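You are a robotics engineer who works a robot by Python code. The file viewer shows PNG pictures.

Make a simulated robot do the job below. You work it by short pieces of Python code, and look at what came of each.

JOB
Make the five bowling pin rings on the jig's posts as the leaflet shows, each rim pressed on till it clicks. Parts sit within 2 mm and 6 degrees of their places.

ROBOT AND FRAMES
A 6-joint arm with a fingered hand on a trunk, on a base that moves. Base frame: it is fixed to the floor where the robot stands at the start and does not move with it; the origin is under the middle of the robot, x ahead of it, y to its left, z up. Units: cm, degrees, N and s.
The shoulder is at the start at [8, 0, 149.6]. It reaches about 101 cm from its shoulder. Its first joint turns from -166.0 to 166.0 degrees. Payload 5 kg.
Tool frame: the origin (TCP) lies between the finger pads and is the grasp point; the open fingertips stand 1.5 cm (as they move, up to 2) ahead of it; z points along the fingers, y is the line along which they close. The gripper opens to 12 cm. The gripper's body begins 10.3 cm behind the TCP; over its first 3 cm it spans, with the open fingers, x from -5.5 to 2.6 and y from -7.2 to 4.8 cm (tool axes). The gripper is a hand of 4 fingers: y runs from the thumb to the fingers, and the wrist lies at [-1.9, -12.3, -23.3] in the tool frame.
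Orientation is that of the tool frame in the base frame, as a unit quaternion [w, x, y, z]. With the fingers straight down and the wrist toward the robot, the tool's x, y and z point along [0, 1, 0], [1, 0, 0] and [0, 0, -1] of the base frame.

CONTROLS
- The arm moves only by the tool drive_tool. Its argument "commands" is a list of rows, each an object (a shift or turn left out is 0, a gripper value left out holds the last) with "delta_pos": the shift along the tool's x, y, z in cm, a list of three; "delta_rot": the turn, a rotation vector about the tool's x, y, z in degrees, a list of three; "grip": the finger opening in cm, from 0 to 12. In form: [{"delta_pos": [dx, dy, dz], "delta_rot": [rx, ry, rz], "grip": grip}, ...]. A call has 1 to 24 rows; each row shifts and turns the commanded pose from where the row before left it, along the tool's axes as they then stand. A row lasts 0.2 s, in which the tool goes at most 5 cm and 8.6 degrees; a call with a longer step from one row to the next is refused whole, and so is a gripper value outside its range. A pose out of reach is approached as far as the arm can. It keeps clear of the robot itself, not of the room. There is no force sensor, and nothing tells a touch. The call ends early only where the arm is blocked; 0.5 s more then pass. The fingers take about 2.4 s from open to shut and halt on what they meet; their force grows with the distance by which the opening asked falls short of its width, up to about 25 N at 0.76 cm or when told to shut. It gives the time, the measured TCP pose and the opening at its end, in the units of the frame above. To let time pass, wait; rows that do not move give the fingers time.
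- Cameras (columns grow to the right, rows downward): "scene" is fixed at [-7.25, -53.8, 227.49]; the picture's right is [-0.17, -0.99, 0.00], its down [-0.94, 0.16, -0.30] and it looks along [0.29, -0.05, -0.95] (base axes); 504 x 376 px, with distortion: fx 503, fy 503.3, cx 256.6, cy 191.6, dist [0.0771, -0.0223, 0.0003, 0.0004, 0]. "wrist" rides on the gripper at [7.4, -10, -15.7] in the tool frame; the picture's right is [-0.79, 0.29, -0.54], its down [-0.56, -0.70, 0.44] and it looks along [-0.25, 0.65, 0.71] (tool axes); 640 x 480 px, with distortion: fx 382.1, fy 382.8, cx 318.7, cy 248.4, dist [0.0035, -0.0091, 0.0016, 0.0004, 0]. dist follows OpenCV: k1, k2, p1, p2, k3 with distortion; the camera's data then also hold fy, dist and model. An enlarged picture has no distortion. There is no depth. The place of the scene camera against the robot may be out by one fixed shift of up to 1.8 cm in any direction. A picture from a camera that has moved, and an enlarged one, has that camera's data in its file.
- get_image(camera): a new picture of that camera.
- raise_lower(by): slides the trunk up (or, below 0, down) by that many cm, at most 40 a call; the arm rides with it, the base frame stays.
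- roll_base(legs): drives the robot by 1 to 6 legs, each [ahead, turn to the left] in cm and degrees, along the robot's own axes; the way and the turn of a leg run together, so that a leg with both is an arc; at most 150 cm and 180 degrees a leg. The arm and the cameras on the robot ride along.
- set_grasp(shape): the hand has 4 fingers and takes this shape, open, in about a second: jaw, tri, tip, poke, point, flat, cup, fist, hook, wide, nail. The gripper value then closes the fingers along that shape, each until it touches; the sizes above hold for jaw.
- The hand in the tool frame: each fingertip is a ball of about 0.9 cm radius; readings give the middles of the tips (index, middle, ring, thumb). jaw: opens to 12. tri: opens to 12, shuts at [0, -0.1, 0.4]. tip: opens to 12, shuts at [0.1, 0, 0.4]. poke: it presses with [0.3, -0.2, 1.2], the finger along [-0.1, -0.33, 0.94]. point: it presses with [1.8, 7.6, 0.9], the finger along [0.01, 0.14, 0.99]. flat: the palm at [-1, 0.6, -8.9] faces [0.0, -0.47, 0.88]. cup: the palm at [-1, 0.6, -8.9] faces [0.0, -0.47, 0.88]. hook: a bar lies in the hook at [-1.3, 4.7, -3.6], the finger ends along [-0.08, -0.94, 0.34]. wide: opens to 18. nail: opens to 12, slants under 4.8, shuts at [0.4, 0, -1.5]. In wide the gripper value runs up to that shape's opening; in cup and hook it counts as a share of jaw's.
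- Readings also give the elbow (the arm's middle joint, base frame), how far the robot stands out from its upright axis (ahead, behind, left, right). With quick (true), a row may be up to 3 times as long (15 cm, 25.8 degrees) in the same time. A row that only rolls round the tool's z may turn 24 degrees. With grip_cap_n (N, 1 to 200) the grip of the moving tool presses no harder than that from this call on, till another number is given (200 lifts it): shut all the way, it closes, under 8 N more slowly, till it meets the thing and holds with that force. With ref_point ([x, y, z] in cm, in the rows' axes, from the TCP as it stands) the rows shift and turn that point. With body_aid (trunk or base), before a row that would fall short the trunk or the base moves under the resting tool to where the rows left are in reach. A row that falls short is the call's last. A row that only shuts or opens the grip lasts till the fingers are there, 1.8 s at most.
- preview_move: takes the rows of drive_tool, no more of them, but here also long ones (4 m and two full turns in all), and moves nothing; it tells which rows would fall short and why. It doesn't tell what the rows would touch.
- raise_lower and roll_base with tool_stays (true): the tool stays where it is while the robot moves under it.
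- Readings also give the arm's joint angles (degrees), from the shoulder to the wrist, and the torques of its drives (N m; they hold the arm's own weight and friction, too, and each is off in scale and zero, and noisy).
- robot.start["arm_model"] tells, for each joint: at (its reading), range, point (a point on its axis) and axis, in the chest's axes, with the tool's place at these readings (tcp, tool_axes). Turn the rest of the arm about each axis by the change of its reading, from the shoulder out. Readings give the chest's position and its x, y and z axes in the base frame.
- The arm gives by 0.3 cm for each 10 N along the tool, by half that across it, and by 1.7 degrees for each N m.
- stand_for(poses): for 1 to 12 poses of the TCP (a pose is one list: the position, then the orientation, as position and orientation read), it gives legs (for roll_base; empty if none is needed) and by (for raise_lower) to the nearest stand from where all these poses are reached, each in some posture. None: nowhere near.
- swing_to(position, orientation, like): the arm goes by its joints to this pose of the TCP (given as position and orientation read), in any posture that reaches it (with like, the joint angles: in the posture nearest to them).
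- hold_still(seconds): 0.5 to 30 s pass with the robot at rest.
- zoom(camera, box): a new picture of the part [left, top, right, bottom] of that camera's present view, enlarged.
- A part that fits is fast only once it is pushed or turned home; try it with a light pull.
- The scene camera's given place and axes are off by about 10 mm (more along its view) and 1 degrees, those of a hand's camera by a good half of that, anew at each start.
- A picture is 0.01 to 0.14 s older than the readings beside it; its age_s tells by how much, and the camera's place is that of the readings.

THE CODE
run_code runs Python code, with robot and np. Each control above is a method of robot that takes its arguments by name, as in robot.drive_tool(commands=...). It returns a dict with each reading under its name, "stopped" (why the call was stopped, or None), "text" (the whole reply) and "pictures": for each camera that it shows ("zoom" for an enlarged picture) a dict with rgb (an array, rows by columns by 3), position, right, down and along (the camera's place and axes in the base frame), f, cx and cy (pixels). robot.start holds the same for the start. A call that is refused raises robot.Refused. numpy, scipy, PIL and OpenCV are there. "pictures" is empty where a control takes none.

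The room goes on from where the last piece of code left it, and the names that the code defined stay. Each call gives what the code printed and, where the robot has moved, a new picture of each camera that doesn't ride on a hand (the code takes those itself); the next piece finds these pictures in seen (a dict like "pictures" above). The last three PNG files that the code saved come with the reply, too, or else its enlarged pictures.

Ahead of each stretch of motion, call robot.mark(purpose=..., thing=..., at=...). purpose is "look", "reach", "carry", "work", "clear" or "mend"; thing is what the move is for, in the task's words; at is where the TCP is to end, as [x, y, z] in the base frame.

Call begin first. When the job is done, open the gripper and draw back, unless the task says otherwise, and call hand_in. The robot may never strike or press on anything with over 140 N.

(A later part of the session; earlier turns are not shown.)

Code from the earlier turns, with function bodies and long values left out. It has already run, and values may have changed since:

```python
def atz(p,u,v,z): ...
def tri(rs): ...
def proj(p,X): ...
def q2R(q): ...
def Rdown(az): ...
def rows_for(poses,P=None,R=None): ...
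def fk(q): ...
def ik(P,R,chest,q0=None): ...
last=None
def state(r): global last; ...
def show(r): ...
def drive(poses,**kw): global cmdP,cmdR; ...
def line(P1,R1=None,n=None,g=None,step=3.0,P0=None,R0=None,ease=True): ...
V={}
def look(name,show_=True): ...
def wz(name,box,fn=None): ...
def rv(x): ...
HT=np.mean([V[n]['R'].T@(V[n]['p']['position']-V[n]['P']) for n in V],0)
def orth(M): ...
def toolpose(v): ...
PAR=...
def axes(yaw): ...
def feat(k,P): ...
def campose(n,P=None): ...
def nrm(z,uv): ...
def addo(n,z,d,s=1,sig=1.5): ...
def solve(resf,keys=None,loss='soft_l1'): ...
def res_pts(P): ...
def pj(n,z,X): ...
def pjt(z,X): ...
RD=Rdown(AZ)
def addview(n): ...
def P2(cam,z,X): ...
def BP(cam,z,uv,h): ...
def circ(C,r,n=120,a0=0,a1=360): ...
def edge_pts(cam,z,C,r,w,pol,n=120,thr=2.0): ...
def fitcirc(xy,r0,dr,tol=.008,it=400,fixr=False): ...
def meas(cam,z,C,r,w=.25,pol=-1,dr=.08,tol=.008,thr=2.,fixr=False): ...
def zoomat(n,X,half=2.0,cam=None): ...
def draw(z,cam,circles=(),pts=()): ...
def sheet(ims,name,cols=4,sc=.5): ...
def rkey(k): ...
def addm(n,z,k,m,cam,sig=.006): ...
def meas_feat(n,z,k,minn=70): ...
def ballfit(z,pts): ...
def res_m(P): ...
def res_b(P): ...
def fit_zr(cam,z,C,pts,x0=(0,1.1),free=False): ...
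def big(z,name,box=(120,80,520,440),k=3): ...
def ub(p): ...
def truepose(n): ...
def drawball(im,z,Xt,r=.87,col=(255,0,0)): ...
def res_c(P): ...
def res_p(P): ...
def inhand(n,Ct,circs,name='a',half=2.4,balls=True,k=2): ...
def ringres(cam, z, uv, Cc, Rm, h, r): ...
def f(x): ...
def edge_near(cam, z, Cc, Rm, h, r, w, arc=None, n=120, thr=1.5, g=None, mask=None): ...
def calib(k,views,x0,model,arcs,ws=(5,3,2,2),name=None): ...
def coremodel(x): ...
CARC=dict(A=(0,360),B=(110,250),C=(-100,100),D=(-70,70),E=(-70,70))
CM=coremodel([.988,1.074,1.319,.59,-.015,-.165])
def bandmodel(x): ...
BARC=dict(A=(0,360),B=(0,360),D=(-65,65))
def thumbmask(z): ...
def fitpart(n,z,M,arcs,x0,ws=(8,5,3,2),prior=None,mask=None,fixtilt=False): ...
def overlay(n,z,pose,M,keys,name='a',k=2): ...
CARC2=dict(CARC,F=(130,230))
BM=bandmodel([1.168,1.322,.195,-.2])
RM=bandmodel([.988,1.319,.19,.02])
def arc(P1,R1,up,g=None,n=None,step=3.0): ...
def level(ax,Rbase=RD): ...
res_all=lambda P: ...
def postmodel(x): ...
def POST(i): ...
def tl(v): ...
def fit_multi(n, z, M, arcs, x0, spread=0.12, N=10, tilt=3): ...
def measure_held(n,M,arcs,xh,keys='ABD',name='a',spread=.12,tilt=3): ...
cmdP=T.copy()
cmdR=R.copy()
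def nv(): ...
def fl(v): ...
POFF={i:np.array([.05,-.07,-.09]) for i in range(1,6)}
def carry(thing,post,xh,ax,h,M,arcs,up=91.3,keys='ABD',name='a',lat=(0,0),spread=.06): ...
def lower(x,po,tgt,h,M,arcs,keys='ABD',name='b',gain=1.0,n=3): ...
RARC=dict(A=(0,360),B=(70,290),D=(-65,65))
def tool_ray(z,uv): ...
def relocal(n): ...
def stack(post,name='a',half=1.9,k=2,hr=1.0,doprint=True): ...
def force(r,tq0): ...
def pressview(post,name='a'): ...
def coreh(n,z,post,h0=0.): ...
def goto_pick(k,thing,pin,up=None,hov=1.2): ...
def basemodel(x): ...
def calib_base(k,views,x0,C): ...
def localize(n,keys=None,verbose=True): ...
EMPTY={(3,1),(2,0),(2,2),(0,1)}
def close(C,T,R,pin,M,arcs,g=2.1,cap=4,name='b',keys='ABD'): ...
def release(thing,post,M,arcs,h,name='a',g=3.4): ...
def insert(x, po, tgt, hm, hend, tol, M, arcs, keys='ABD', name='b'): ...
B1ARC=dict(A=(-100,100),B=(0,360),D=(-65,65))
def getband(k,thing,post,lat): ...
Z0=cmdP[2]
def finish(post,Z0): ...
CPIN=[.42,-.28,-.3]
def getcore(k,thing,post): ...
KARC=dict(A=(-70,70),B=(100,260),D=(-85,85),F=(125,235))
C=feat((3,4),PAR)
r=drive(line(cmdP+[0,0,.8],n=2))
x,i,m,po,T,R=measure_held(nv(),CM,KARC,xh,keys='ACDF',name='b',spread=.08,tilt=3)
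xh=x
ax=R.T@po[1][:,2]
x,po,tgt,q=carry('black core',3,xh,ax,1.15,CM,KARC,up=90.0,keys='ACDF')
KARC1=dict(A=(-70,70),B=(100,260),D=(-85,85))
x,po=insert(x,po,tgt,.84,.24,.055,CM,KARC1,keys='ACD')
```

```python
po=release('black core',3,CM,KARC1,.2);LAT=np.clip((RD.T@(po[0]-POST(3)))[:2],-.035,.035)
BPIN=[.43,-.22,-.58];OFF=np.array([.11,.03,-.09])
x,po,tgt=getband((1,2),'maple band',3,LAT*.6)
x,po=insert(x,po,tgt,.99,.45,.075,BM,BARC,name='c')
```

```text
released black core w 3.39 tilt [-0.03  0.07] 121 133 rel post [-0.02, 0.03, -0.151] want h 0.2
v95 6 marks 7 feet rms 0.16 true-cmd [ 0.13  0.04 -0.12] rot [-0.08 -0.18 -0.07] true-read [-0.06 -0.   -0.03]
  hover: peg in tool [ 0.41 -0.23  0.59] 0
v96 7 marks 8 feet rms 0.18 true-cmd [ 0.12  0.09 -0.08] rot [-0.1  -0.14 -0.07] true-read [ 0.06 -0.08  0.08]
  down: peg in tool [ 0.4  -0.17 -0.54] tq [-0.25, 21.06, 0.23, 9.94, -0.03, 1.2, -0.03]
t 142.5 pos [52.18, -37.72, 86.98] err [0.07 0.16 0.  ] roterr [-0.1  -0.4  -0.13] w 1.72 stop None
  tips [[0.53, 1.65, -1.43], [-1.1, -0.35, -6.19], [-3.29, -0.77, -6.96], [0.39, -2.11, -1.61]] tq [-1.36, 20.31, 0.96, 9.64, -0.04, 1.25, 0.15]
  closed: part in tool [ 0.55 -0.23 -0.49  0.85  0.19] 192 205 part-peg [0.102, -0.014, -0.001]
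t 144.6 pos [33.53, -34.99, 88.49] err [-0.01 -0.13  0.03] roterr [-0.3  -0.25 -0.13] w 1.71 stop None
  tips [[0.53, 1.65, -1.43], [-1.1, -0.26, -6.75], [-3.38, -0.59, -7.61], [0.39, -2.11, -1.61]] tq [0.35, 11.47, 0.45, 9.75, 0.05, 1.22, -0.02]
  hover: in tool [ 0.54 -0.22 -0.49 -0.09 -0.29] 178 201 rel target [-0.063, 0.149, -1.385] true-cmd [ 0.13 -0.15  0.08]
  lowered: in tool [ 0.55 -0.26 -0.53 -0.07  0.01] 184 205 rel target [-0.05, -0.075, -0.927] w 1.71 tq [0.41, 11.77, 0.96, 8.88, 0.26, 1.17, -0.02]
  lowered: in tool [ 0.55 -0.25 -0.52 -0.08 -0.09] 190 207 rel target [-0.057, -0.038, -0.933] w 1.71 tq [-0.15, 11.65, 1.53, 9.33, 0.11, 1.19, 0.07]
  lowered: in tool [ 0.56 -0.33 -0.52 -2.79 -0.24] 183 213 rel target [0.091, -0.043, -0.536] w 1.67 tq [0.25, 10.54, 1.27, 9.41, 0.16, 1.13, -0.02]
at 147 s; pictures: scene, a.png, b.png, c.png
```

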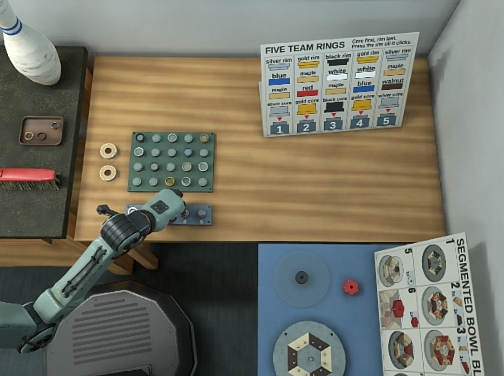

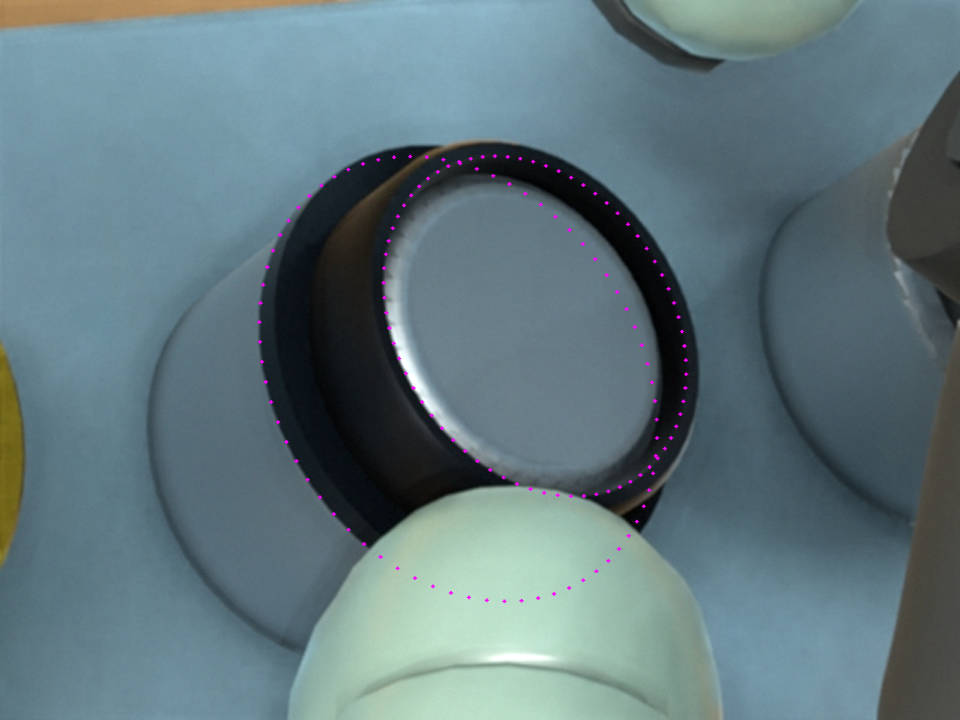

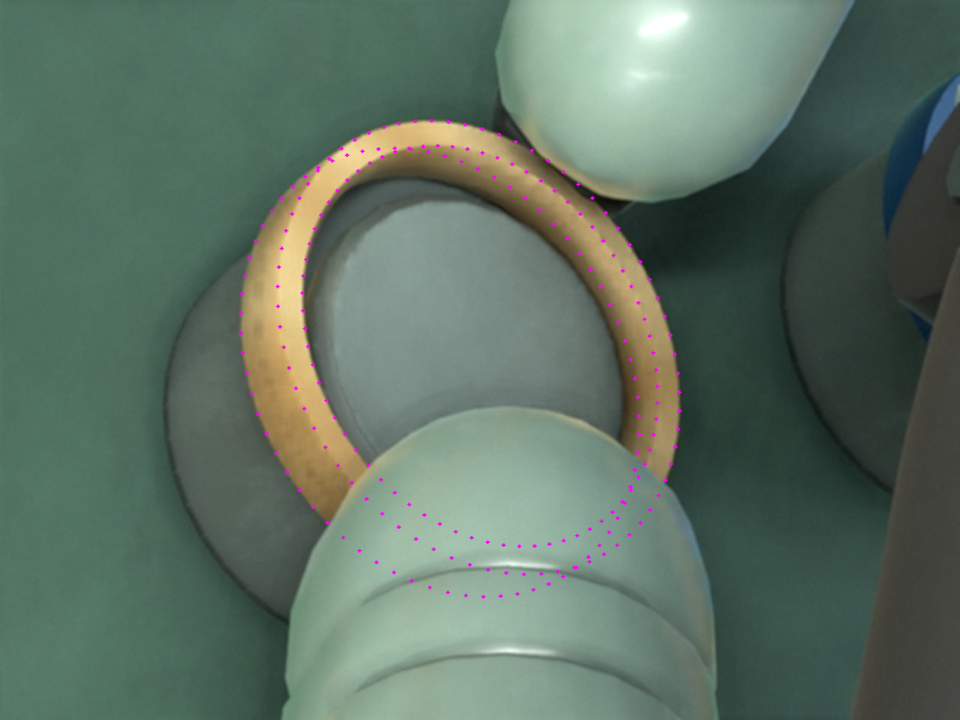

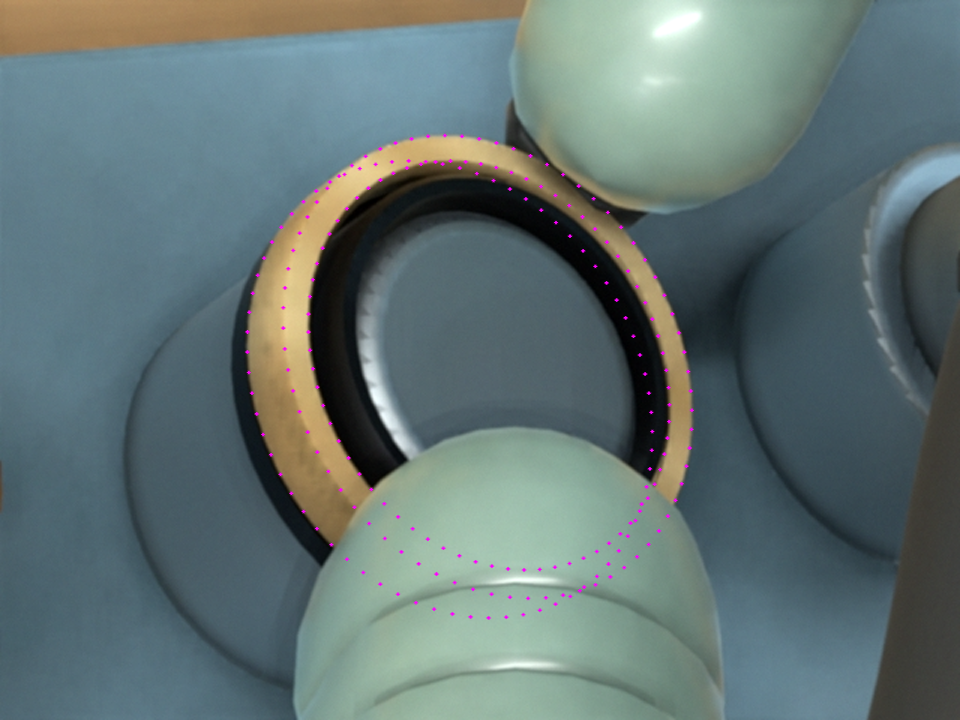

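```python
def insert(x,po,tgt,hm,hend,tol,M,arcs,keys='ABD',name='b'):
    x0=x.copy()
    for it in range(3):
        off=np.linalg.norm((po[0]-tgt)[:2]);h=po[0][2]-tgt[2]
        if off<tol or (h<hm-.04 and off<tol*1.4): break
        x,po=lower(x,po,tgt,min(h,hm+.04),M,arcs,keys=keys,n=1 if h<hm+.15 else 2,name=name,gain=.7 if off>.12 else .6)
        assert np.abs(x[:3]-x0[:3]).max()<.15 and np.abs(x[3:]).max()<5,'shifted in hand'
    assert np.linalg.norm((po[0]-tgt)[:2])<tol*1.4,'not centred'
    h=po[0][2]-tgt[2]
    x,po=lower(x,po,tgt,hend,M,arcs,keys=keys,n=3 if h-hend>.45 else 2,name=name,gain=.5)
    return x,po
po=release('maple band',3,BM,B1ARC,.4)
BPIN=[.47,-.22,-.6]
x,po,tgt=getband((1,0),'white band',3,LAT*.6)
x,po=insert(x,po,tgt,.99,.8,.075,BM,BARC,name='c')
```

```text
released maple band w 3.39 tilt [ 0.11 -0.01] 161 173 rel post [0.063, -0.018, -0.412] want h 0.4
v103 3 marks 5 feet rms 0.17 true-cmd [ 0.23  0.02 -0.08] rot [-0.41 -0.07  0.07] true-read [0.06 0.03 0.05]
  hover: peg in tool [ 0.39 -0.31  0.61] 0
v104 3 marks 6 feet rms 0.19 true-cmd [ 0.21  0.04 -0.07] rot [-0.41 -0.02  0.06] true-read [-0.    0.04 -0.01]
  down: peg in tool [ 0.48 -0.19 -0.59] tq [-0.38, 17.51, -0.1, 10.2, -0.5, 1.16, 0.11]
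t 152.5 pos [53.6, -28.42, 86.9] err [ 0.06 -0.05 -0.02] roterr [-0.43 -0.16  0.12] w 1.67 stop None
  tips [[0.37, 1.72, -1.46], [-1.22, -0.34, -6.15], [-3.29, -0.74, -7.11], [0.27, -2.11, -1.58]] tq [-1.06, 16.48, 1.04, 8.69, -0.49, 0.96, -0.01]
  closed: part in tool [ 0.58 -0.25 -0.55 -0.67 -0.19] 192 213 part-peg [0.022, -0.094, 0.023]
t 155.0 pos [33.57, -34.86, 88.17] err [ 0.07 -0.05 -0.15] roterr [ 0.14 -0.03  0.01] w 1.62 stop None
  tips [[0.34, 1.69, -1.34], [-1.13, -0.35, -6.72], [-3.18, -0.63, -7.46], [0.27, -2.11, -1.58]] tq [-0.15, 11.53, 1.05, 9.86, 0.2, 1.15, 0.04]
  hover: in tool [ 0.56 -0.25 -0.53  1.78 -0.45] 181 205 rel target [-0.028, 0.074, -1.112] true-cmd [ 0.14 -0.14 -0.1 ]
  lowered: in tool [ 0.57 -0.26 -0.54  1.77 -0.41] 180 211 rel target [0.046, -0.007, -1.121] w 1.62 tq [-0.39, 11.15, 1.15, 9.72, 0.06, 1.26, 0.11]
  lowered: in tool [ 0.55 -0.23 -0.51  1.11 -0.28] 190 214 rel target [-0.019, -0.012, -0.778] w 1.62 tq [-0.92, 11.13, 1.11, 8.91, 0.17, 0.86, 0.08]
at 156 s; pictures: scene, a.png, b.png, c.png
```

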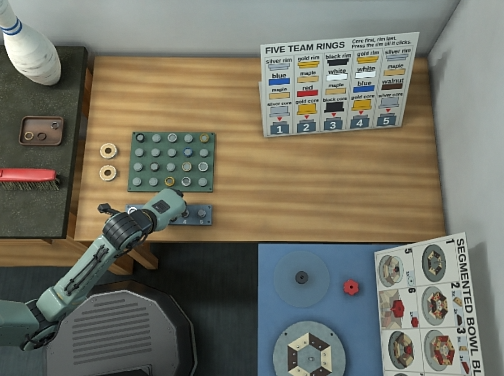

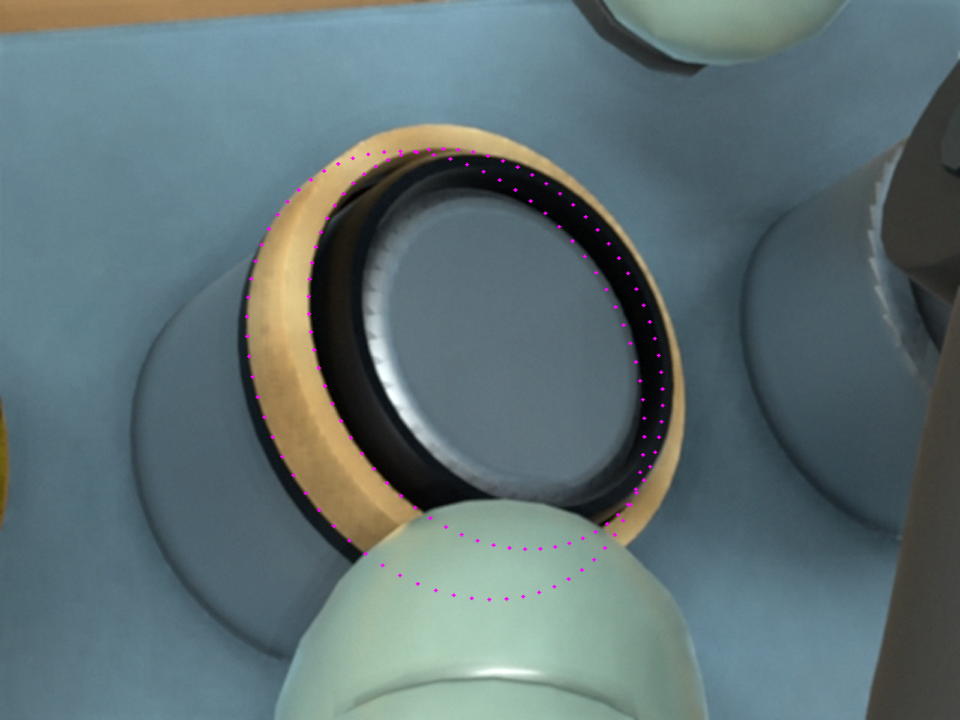

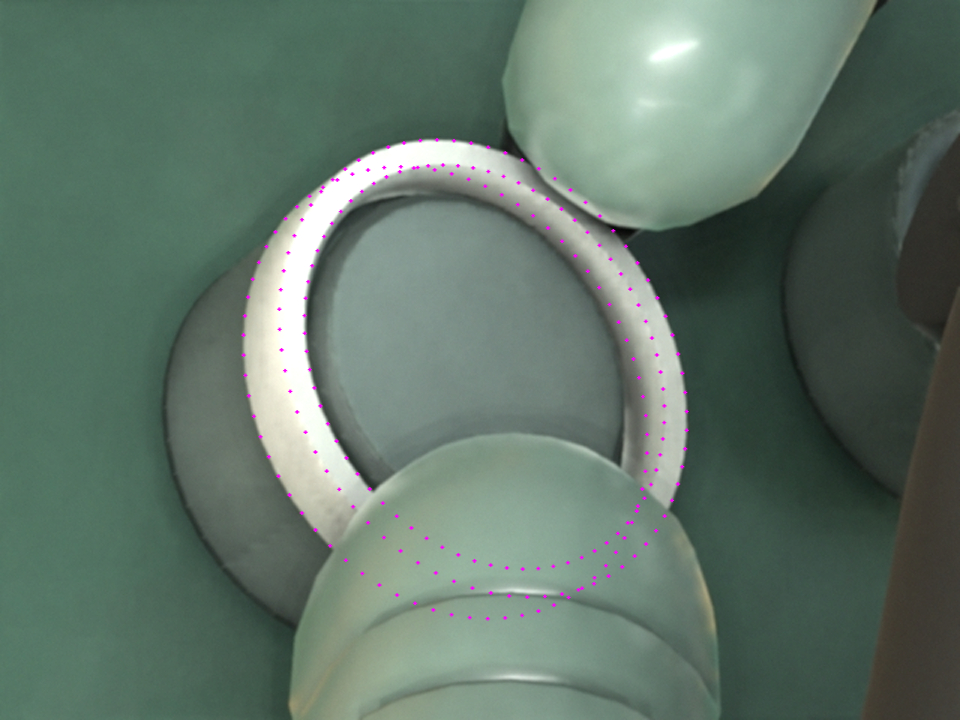

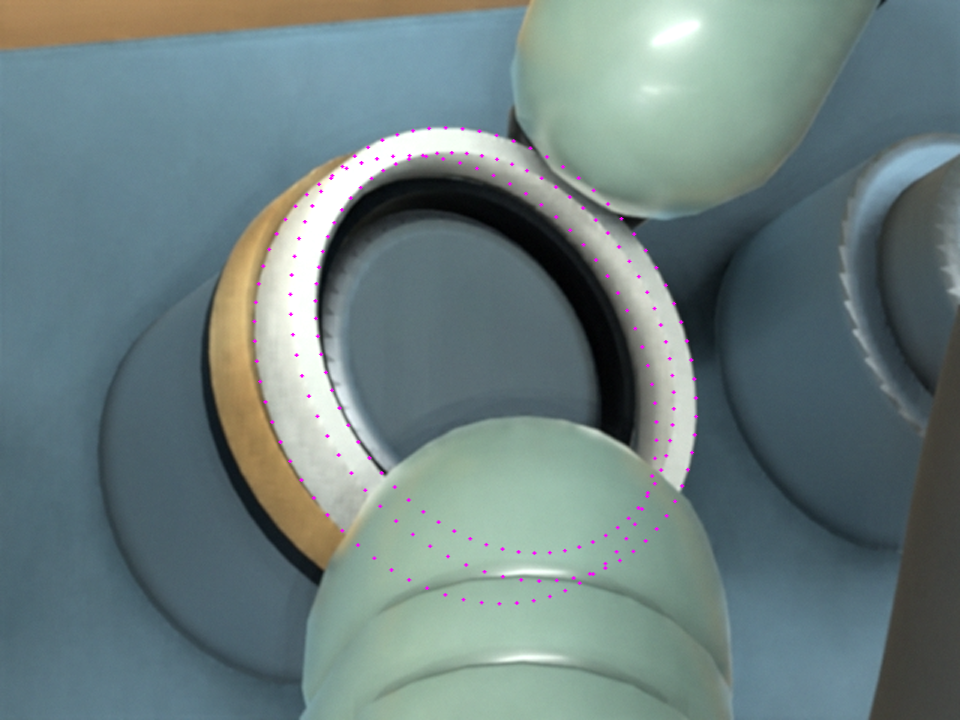

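```python
po=release('white band',3,BM,BARC,.8);LATB=(RD.T@(po[0]-POST(3)))[:2]
RPIN=[.42,-.24,-.64]
KRARC=dict(A=(-80,80),B=(80,280),D=(-75,75))
def getrim(k,thing,post,arcs):
    C,T,R=goto_pick(k,thing,RPIN);EMPTY.add(k)
    xh,ax=close(C,T,R,RPIN,RM,arcs,g=0.,cap=5,name='b',keys='AD')
    assert abs(xh[2]+.62)<.11 and np.abs(xh[3:]).max()<3 and 1.5<last['width']<2.1,'grasp doubtful'
    robot.mark(purpose='carry',thing=thing,at=fl(POST(post)+[0,0,.4]))
    r=drive(line(cmdP+[0,0,.8],n=2))
    x,i,m,po,T,R=measure_held(nv(),RM,arcs,xh,name='c',keys='AD',spread=.08,tilt=3);print('  lifted',x,i,m,tl(po[0]-C),r['width'])
    return x,R.T@po[1][:,2]
xh,ax=getrim((0,0),'black rim',3,KRARC)
```

```text
released white band w 3.43 tilt [ 0.1  -0.01] 222 235 rel post [0.006, -0.078, -0.804] want h 0.8
v110 5 marks 6 feet rms 0.19 true-cmd [ 0.08  0.03 -0.02] rot [-0.1  -0.18  0.16] true-read [ 0.06  0.   -0.04]
  hover: peg in tool [ 0.44 -0.22  0.63] 0
v111 5 marks 6 feet rms 0.2 true-cmd [ 0.06  0.08 -0.03] rot [-0.16 -0.14  0.16] true-read [0.02 0.07 0.06]
  down: peg in tool [ 0.4  -0.19 -0.65] tq [0.05, 19.28, 0.31, 9.8, -0.54, 1.29, 0.14]
t 162.5 pos [58.32, -29.08, 86.78] err [ 0.05  0.02 -0.04] roterr [-0.14 -0.29  0.12] w 1.72 stop None
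  tips [[0.39, 1.69, -1.31], [-1.25, -0.37, -6.17], [-3.25, -0.81, -7.06], [0.31, -2.1, -1.6]] tq [-0.5, 20.43, 0.35, 8.71, -0.28, 0.91, 0.11]
  closed: part in tool [ 0.35 -0.15 -0.44 -0.37 -0.63] 109 118 part-peg [-0.044, 0.04, 0.164]
Traceback (most recent call last):
  File "code99", line 12, in <module>
    xh,ax=getrim((0,0),'black rim',3,KRARC)
          ~~~~~~^^^^^^^^^^^^^^^^^^^^^^^^^^^
  File "code99", line 7, in getrim
    assert abs(xh[2]+.62)<.11 and np.abs(xh[3:]).max()<3 and 1.5<last['width']<2.1,'grasp doubtful'
           ^^^^^^^^^^^^^^^^^^^^^^^^^^^^^^^^^^^^^^^^^^^^^^^^^^^^^^^^^^^^^^^^^^^^^^^
AssertionError: grasp doubtful
at 163 s; pictures: scene, a.png, b.png
```

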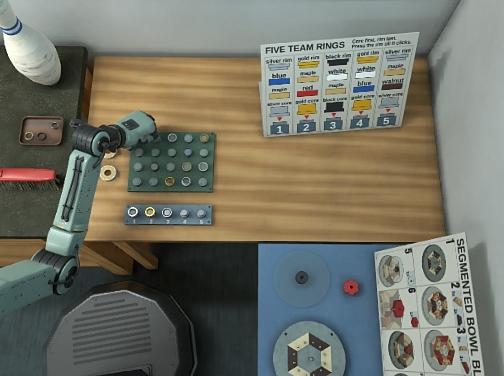

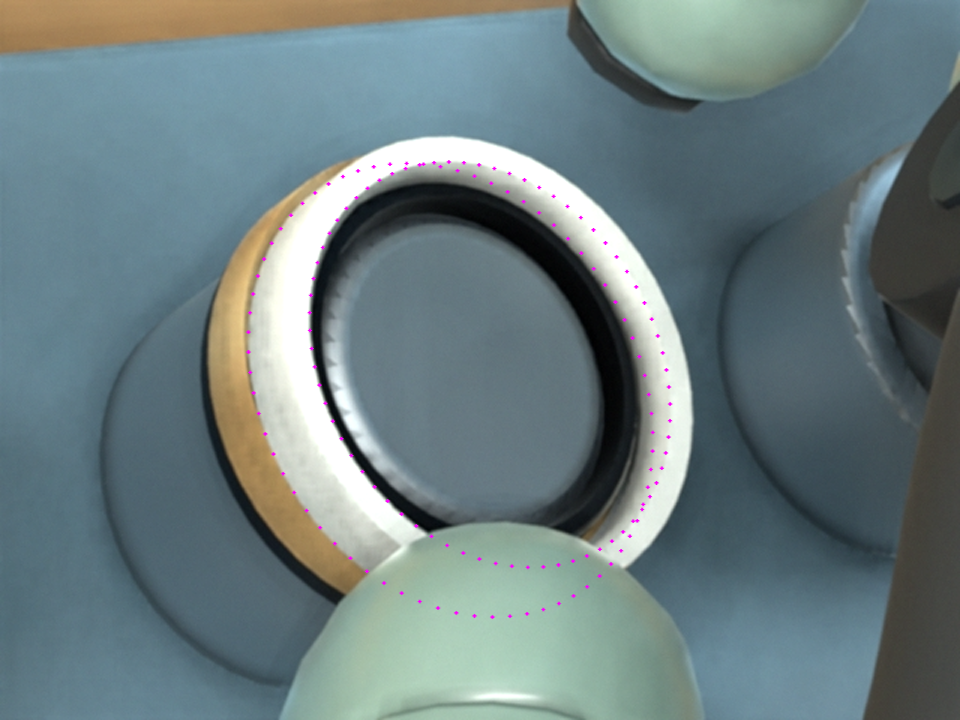

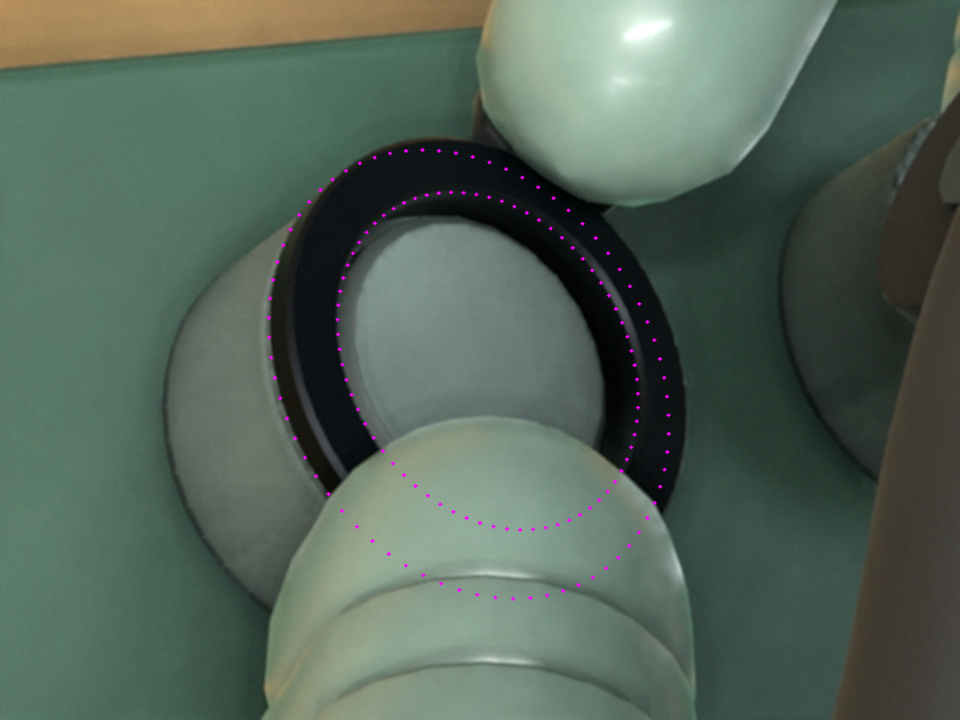

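```python
n=list(V)[-1];z=V[n]['zh'];C=feat((0,0),PAR);T,R=truepose(n)
best=[]
for dr in (0,-.004,-.008,-.012,-.016):
    M=bandmodel([.988-dr*0,1.319+dr,.19,.02])
    x,i,m,po=fitpart(n,z,M,KRARC,np.r_[R.T@(C-T)+[0,-.06,0],0,0],ws=(5,3,2));print(dr,x,i,m,tl(po[0]-C));best.append((abs(po[0][2]-C[2]),dr,x,po))
_,dr,xh,po=min(best,key=lambda t:t[0]);KRM=bandmodel([.988,1.319+dr,.19,.02]);print(dr)
robot.mark(purpose='carry',thing='black rim',at=fl(POST(3)+[0,0,.4]))
r=drive(line(cmdP+[0,0,.8],n=2))
x,i,m,po,T,R=measure_held(nv(),KRM,KRARC,xh,name='c',keys='AD',spread=.08,tilt=3);print('  lifted',x,i,m,tl(po[0]-C),r['width'])
```

```text
0 [ 0.35 -0.14 -0.42 -0.31 -0.79] 105 117 [-0.05, 0.052, 0.179]
-0.004 [ 0.37 -0.18 -0.48 -0.3  -0.64] 106 117 [-0.027, 0.013, 0.125]
-0.008 [ 0.39 -0.22 -0.54 -0.28 -0.45] 108 118 [-0.002, -0.031, 0.065]
-0.012 [ 0.42 -0.26 -0.59 -0.23 -0.34] 108 118 [0.021, -0.07, 0.01]
-0.016 [ 0.44 -0.29 -0.64 -0.16 -0.31] 108 117 [0.042, -0.103, -0.037]
-0.012
  lifted [ 0.4  -0.26 -0.6  -0.37 -2.23] 108 113 [0.01, -0.063, -0.827] 1.72
at 163 s; pictures: scene, c.png
```

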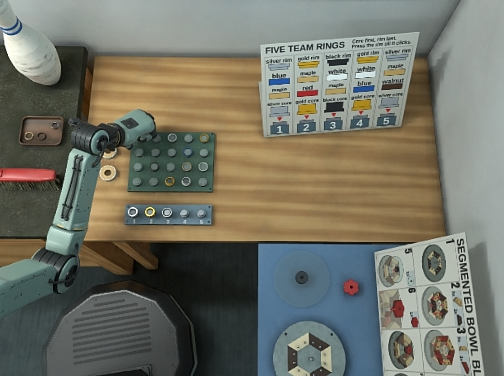

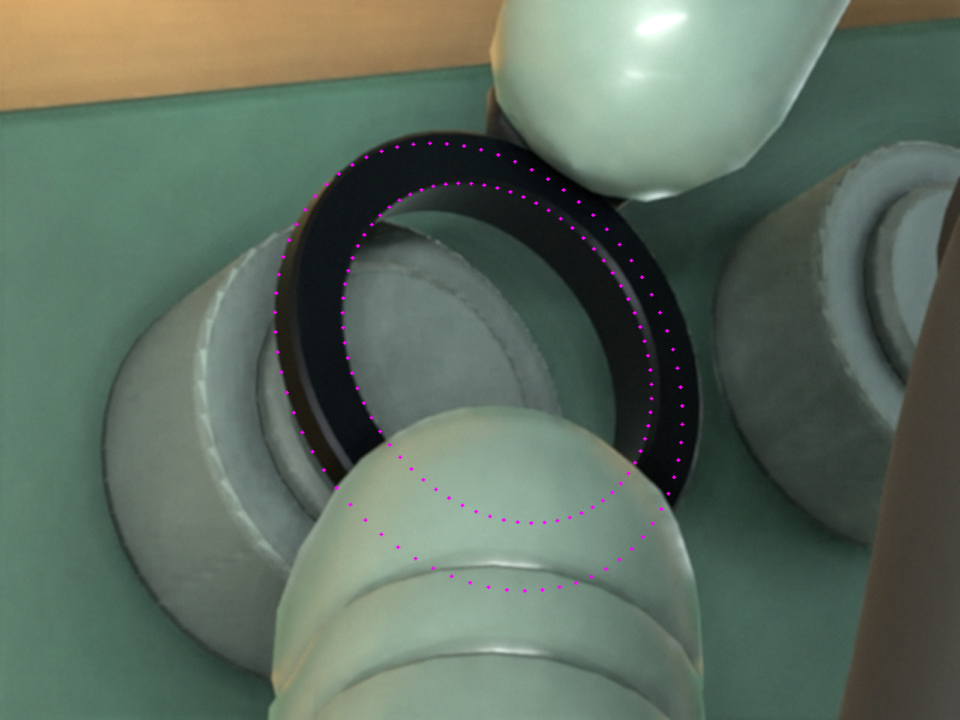

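```python
ZFIX=None
mh0=measure_held
def measure_held(n,M,arcs,xh,keys='ABD',name='a',spread=.12,tilt=3):
    x,i,m,po,T,R=mh0(n,M,arcs,xh,keys,name,spread,tilt)
    if ZFIX is not None:
        o=HT+PAR['he_t'];zz=.75*ZFIX+.25*x[2];x=x.copy();x[:3]=o+(x[:3]-o)*(zz-o[2])/(x[2]-o[2]);po=(T+R@x[:3],po[1])
    return x,i,m,po,T,R
ZFIX=-.6
xh=x;ax=R.T@po[1][:,2]
x,po,tgt,q=carry('black rim',3,xh,ax,1.48,KRM,KRARC,up=90.0,lat=LATB*.6,keys='AD')
assert q>.75 and np.abs(x[:3]-xh[:3]).max()<.17
x,po=insert(x,po,tgt,1.21,1.1,.07,KRM,KRARC,keys='AD');ZFIX=None
```

```text
t 166.1 pos [33.7, -34.58, 88.39] err [ 0.09  0.03 -0.16] roterr [-0.3  -0.26  0.01] w 1.69 stop None
  tips [[0.39, 1.69, -1.31], [-1.23, -0.32, -6.63], [-3.3, -0.57, -7.56], [0.29, -2.23, -1.6]] tq [-0.76, 11.32, 0.68, 9.17, 0.3, 1.18, 0.05]
  hover: in tool [ 0.38 -0.29 -0.58 -0.11 -3.09] 98 106 rel target [0.031, -0.113, -1.402] true-cmd [ 0.11 -0.   -0.1 ]
  lowered: in tool [ 0.38 -0.33 -0.6  -1.29 -2.02] 108 113 rel target [0.049, -0.174, -1.421] w 1.69 tq [-0.2, 11.68, 0.37, 9.53, 0.26, 1.11, 0.0]
  lowered: in tool [ 0.38 -0.33 -0.6  -1.21 -2.08] 108 113 rel target [0.034, -0.028, -1.199] w 1.69 tq [-1.0, 11.94, 0.67, 9.84, 0.21, 1.07, 0.12]
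  lowered: in tool [ 0.38 -0.33 -0.61 -1.28 -0.12] 105 114 rel target [-0.037, 0.052, -1.135] w 1.69 tq [-0.01, 11.46, 0.99, 9.31, 0.28, 0.94, -0.04]
at 168 s; pictures: scene, a.png, b.png
```

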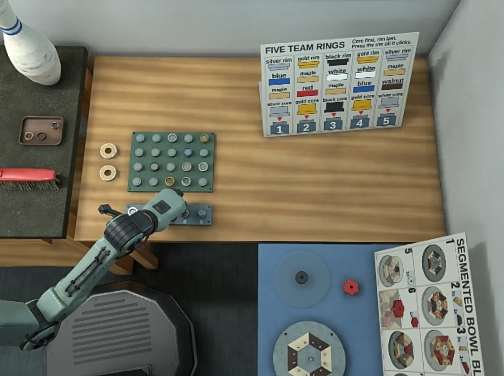

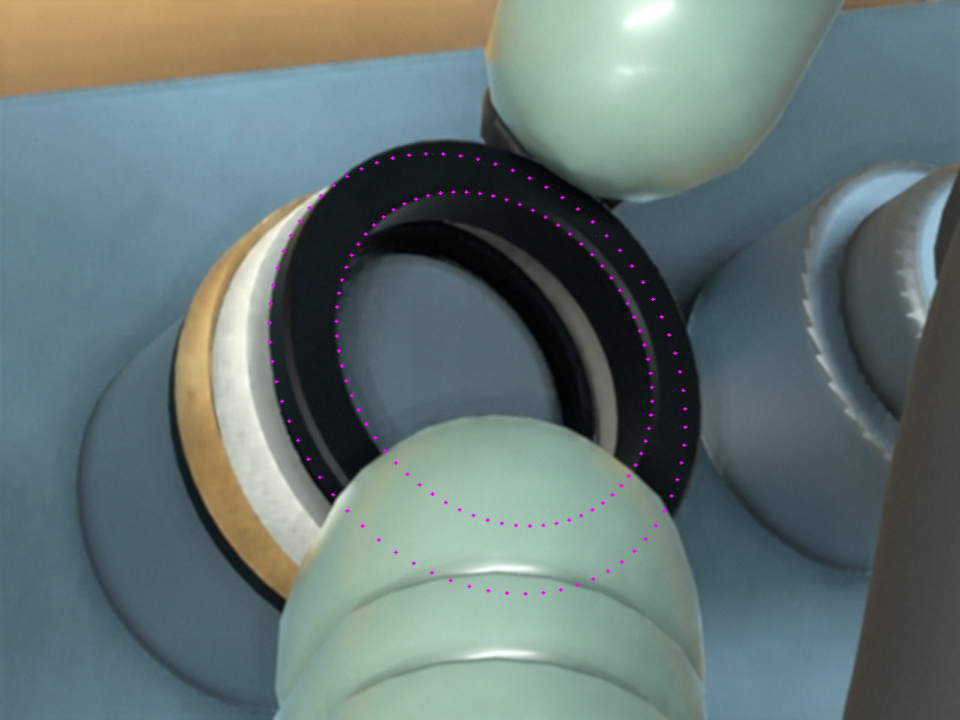

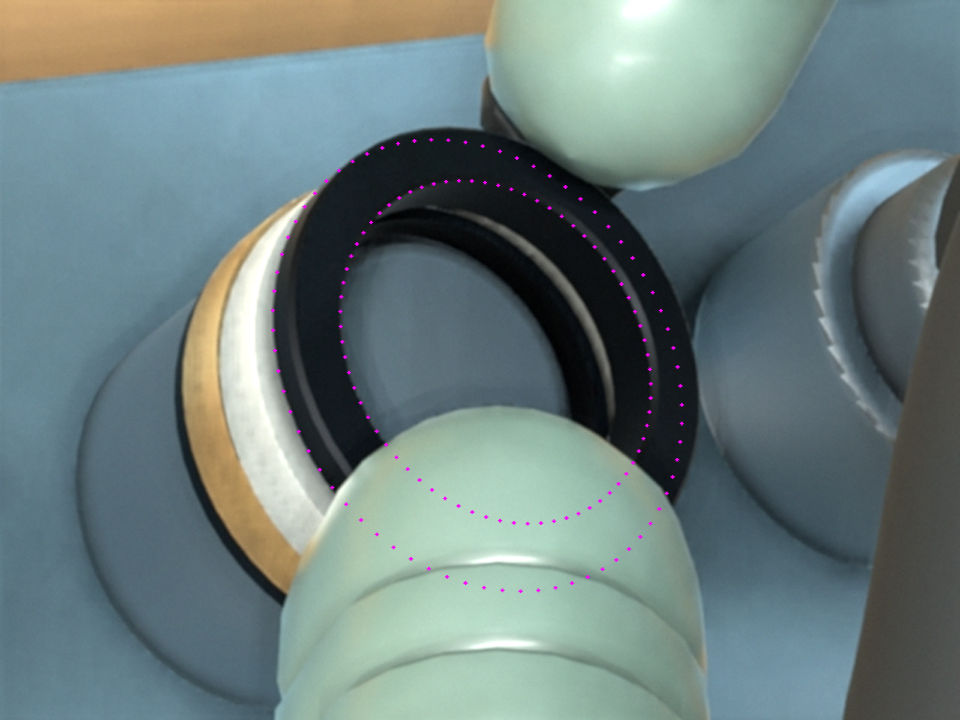

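```python
def press(post,thing,depth,M=None,arcs=None):
    global RM,RARC
    tq0=np.array(last['joint torques']);Z0=cmdP[2]
    robot.mark(purpose='work',thing=thing,at=fl(cmdP-[0,0,.15]))
    r=drive([(cmdP+[0,0,-d*depth],cmdR,None) for d in(.45,.9,1.)]);print('press F',force(r,tq0),'err',np.array(r['position'])-cmdP,'w',r['width'])
    po,T,R=stack(post,hr=1.02,k=1.5,name='a');return Z0,po
def pull(post,Z0):
    r=drive([(np.r_[cmdP[:2],Z0-.15],cmdR,None),(np.r_[cmdP[:2],Z0+.13],cmdR,None),(np.r_[cmdP[:2],Z0+.25],cmdR,None)]);print('w',r['width'])
    po,T,R=stack(post,hr=1.3,k=1.5,name='b');return po
RM0,RARC0=RM,RARC;RM,RARC=KRM,KRARC
Z0,po=press(3,'black rim',.62)
```

```text
press F [-1.96  2.88  9.72] err [0.11 0.08 0.52] w 1.76
v118 rim in tool [ 0.41 -0.37 -0.72 -0.58  0.8 ] 114 119 rel post [0.019, -0.063, -1.1]
at 169 s; pictures: scene, a.png
```

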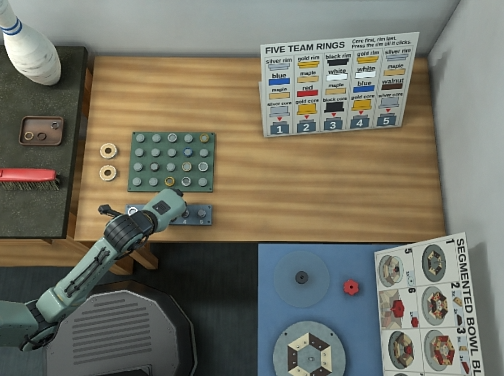

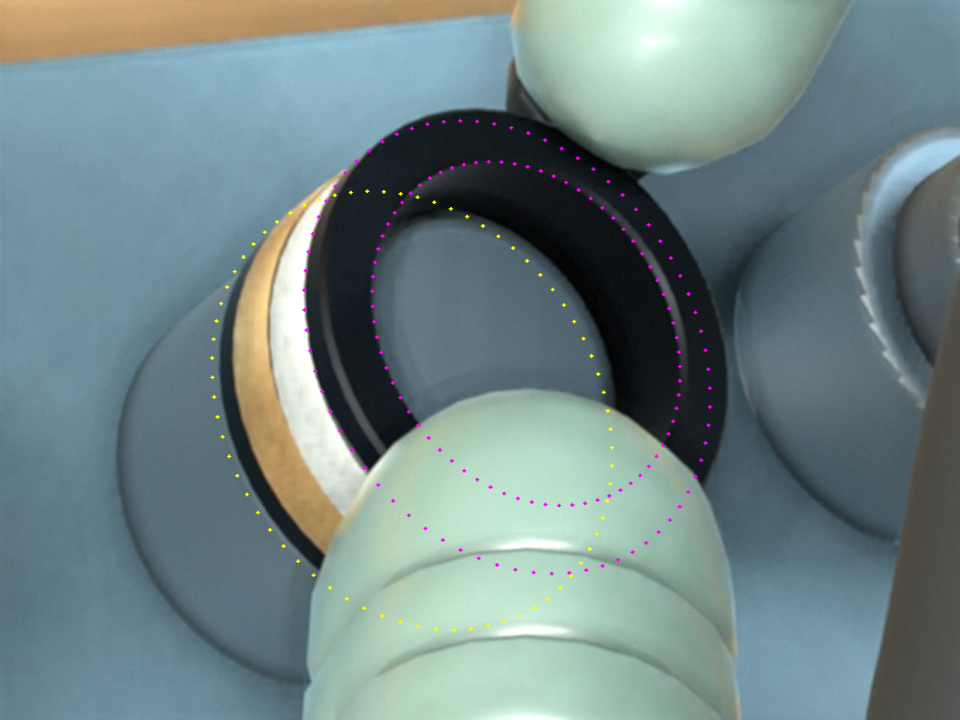

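```python
po=pull(3,Z0)
```

```text
w 1.68
v119 rim in tool [ 0.39 -0.35 -0.63 -1.38 -0.24] 108 116 rel post [0.005, -0.051, -1.343]
at 170 s; pictures: scene, b.png
```

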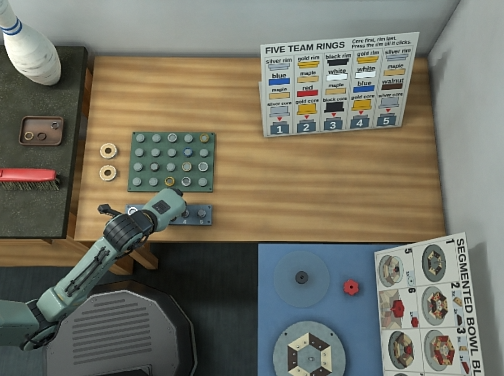

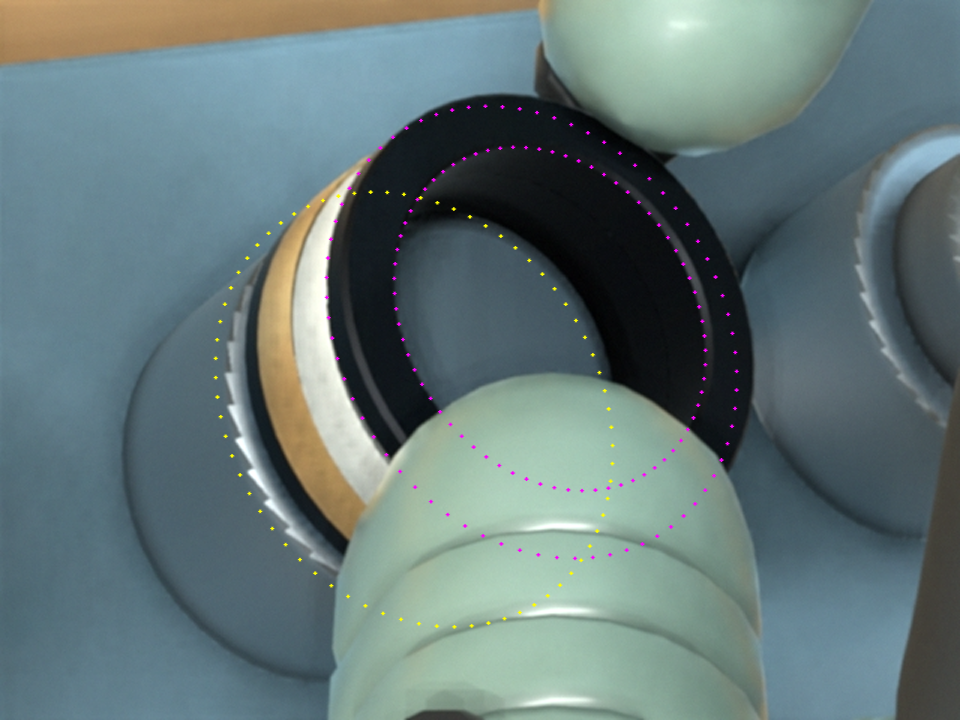

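```python
def finish(post,Z0,tol=.08):
    r=drive([(np.r_[cmdP[:2],Z0+.03],cmdR,None),(np.r_[cmdP[:2],Z0-.1],cmdR,None)])
    robot.mark(purpose='clear',thing='ring %d'%post,at=fl(cmdP+[0,0,2]))
    r=drive([(cmdP,cmdR,3.4)]);print('w',r['width'])
    po,T,R=stack(post,hr=1.0,k=1.5);assert abs(po[0][2]-POST(post)[2]-1.0)<tol
finish(3,Z0-.03,.13);RM,RARC=RM0,RARC0
def docore(k,thing,post):
    xh,ax=getcore(k,thing,post);C=feat(k,PAR)
    robot.mark(purpose='carry',thing=thing,at=fl(POST(post)))
    r=drive(line(cmdP+[0,0,.8],n=2))
    x,i,m,po,T,R=measure_held(nv(),CM,CARC2,xh,keys='ACDF',name='b',spread=.08,tilt=3);print('  lifted',x,i,m,tl(po[0]-C),r['width'])
    assert i/m>.75 and po[0][2]-C[2]>.5 and np.abs(x[3:]).max()<9
    xh=x;ax=R.T@po[1][:,2];POFF[post]=POFF[post-1].copy()
    x,po,tgt,q=carry(thing,post,xh,ax,1.15,CM,CARC,up=90.0,keys='ACDF',name='c')
    assert q>.75 and np.abs(x[:3]-xh[:3]).max()<.17
    return x,po,tgt
x,po,tgt=docore((3,2),'gold core',4)
```

```text
w 3.41
v120 rim in tool [ 0.38 -0.35 -0.63 -0.23  0.11] 136 147 rel post [0.015, -0.005, -1.039]
v121 5 marks 15 feet rms 0.18 true-cmd [ 0.19  0.06 -0.04] rot [-0.11  0.15  0.07] true-read [ 0.06 -0.05  0.09]
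  hover: peg in tool [ 0.33 -0.31  0.95] 0
v122 5 marks 15 feet rms 0.15 true-cmd [ 0.19  0.06 -0.04] rot [-0.11  0.15  0.05] true-read [-0.03  0.07  0.03]
  down: peg in tool [ 0.42 -0.27 -0.3 ] tq [-0.98, 15.25, 1.01, 9.8, -0.08, 1.19, 0.13]
t 175.9 pos [43.2, -36.39, 87.14] err [ 0.18  0.01 -0.03] roterr [-0.08  0.22  0.01] w 1.34 stop None
  tips [[0.51, 1.4, -1.38], [-1.04, -0.44, -6.13], [-3.33, -0.79, -7.12], [0.29, -1.99, -1.63]] tq [-0.5, 15.01, 1.09, 8.85, -0.01, 1.2, 0.01]
  closed: part in tool [ 0.5  -0.36 -0.31  0.44 -0.69] 210 229 part-peg [0.071, -0.107, -0.052]
  lifted [ 0.51 -0.4  -0.33 -0.65 -0.72] 241 262 [-0.06, -0.149, -0.851] 1.28
t 178.4 pos [32.96, -39.53, 88.46] err [ 0.11  0.08 -0.06] roterr [ 0.16 -0.04 -0.13] w 1.28 stop None
  tips [[0.51, 1.4, -1.38], [-1.15, -0.42, -6.68], [-3.38, -0.47, -7.65], [0.29, -1.99, -1.63]] tq [-0.79, 13.74, 0.87, 9.93, 0.39, 1.26, 0.06]
  hover: in tool [ 0.49 -0.36 -0.27 -0.3  -0.19] 208 229 rel target [0.088, -0.129, -1.159] true-cmd [ 0.09  0.15 -0.01]
at 178 s; pictures: scene, a.png, b.png, c.png
```

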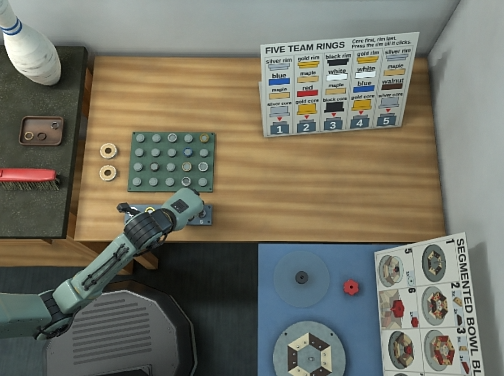

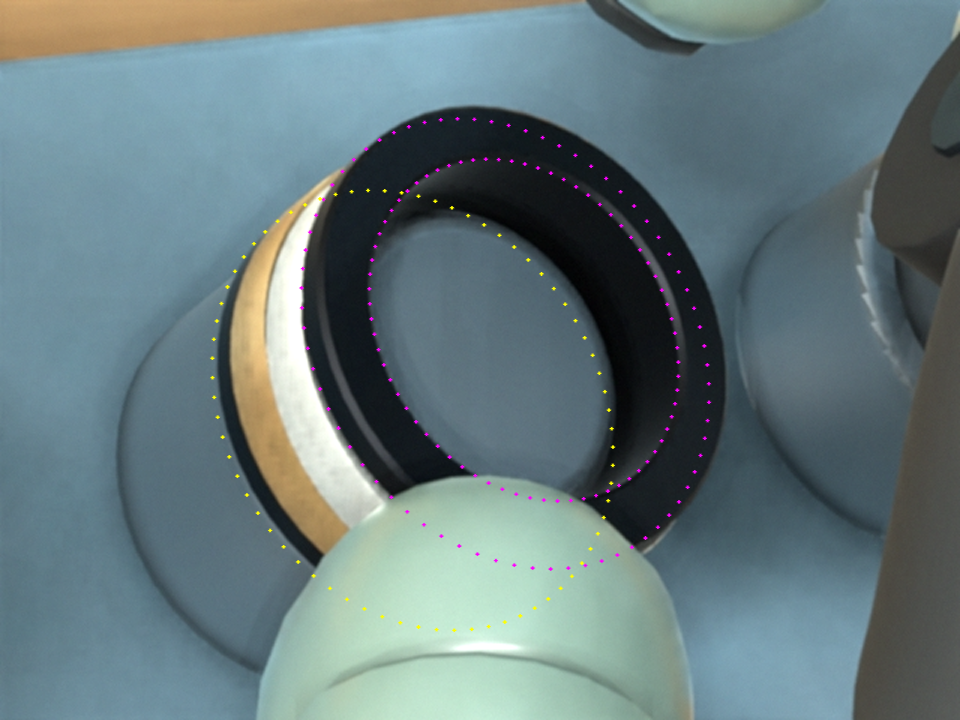

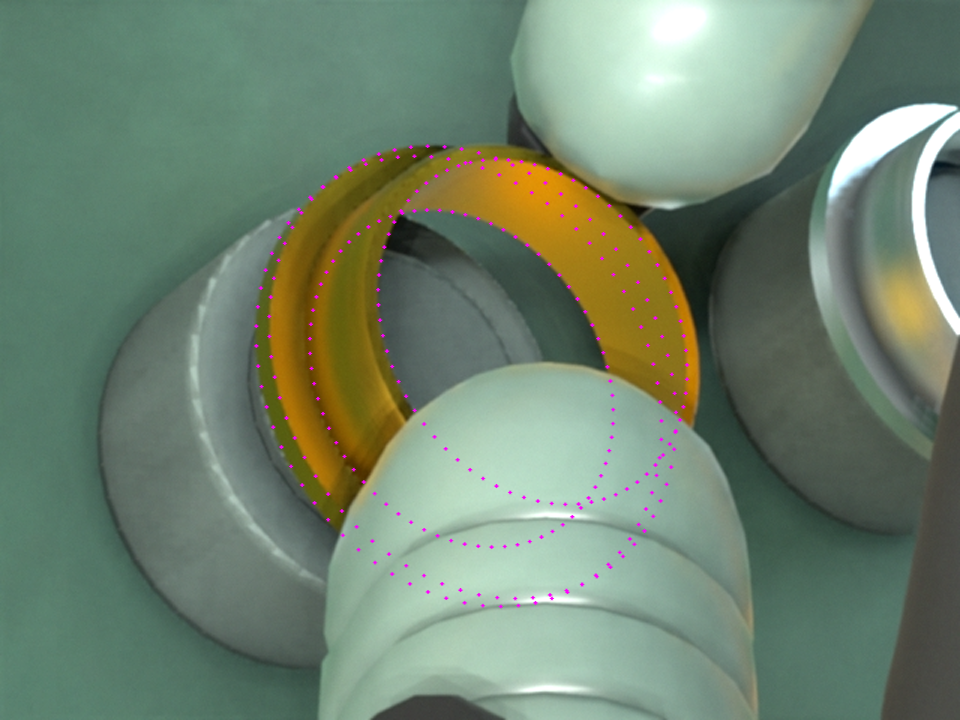

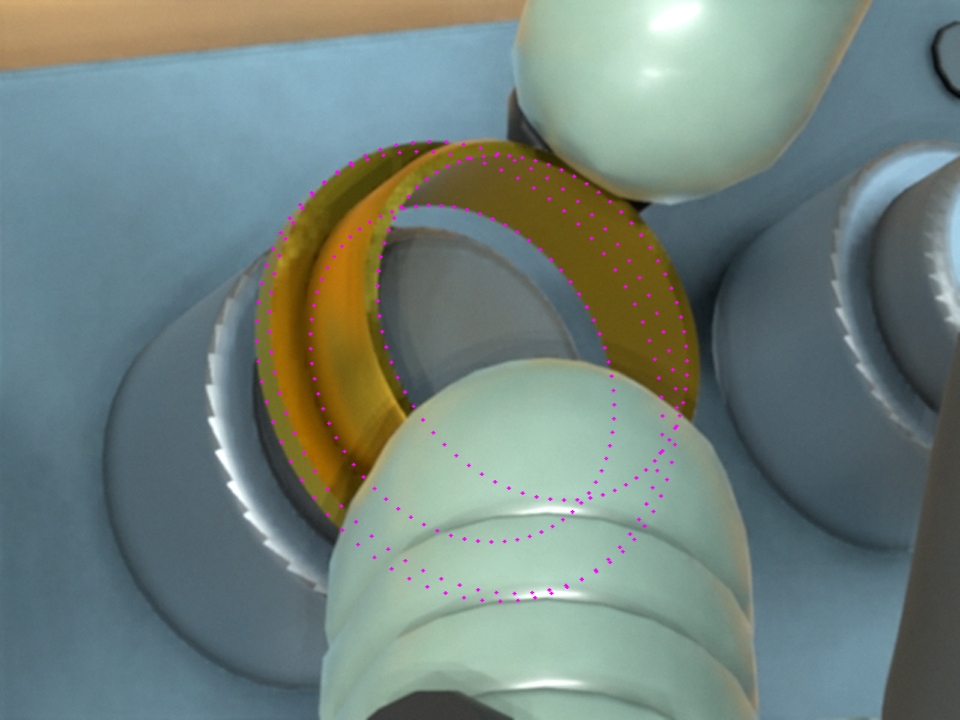

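```python
x,po=insert(x,po,tgt,.84,.24,.055,CM,CARC,keys='ACD')
```

```text
lowered: in tool [ 0.49 -0.36 -0.28 -0.24 -0.26] 211 234 rel target [0.033, -0.011, -0.925] w 1.28 tq [-0.67, 14.09, 1.12, 9.26, 0.38, 1.03, -0.04]
  lowered: in tool [ 0.5  -0.38 -0.31  1.33  0.09] 192 215 rel target [-0.008, 0.029, -0.327] w 1.31 tq [0.1, 13.99, 0.55, 9.33, 0.31, 1.45, 0.06]
at 180 s; pictures: scene, b.png
```

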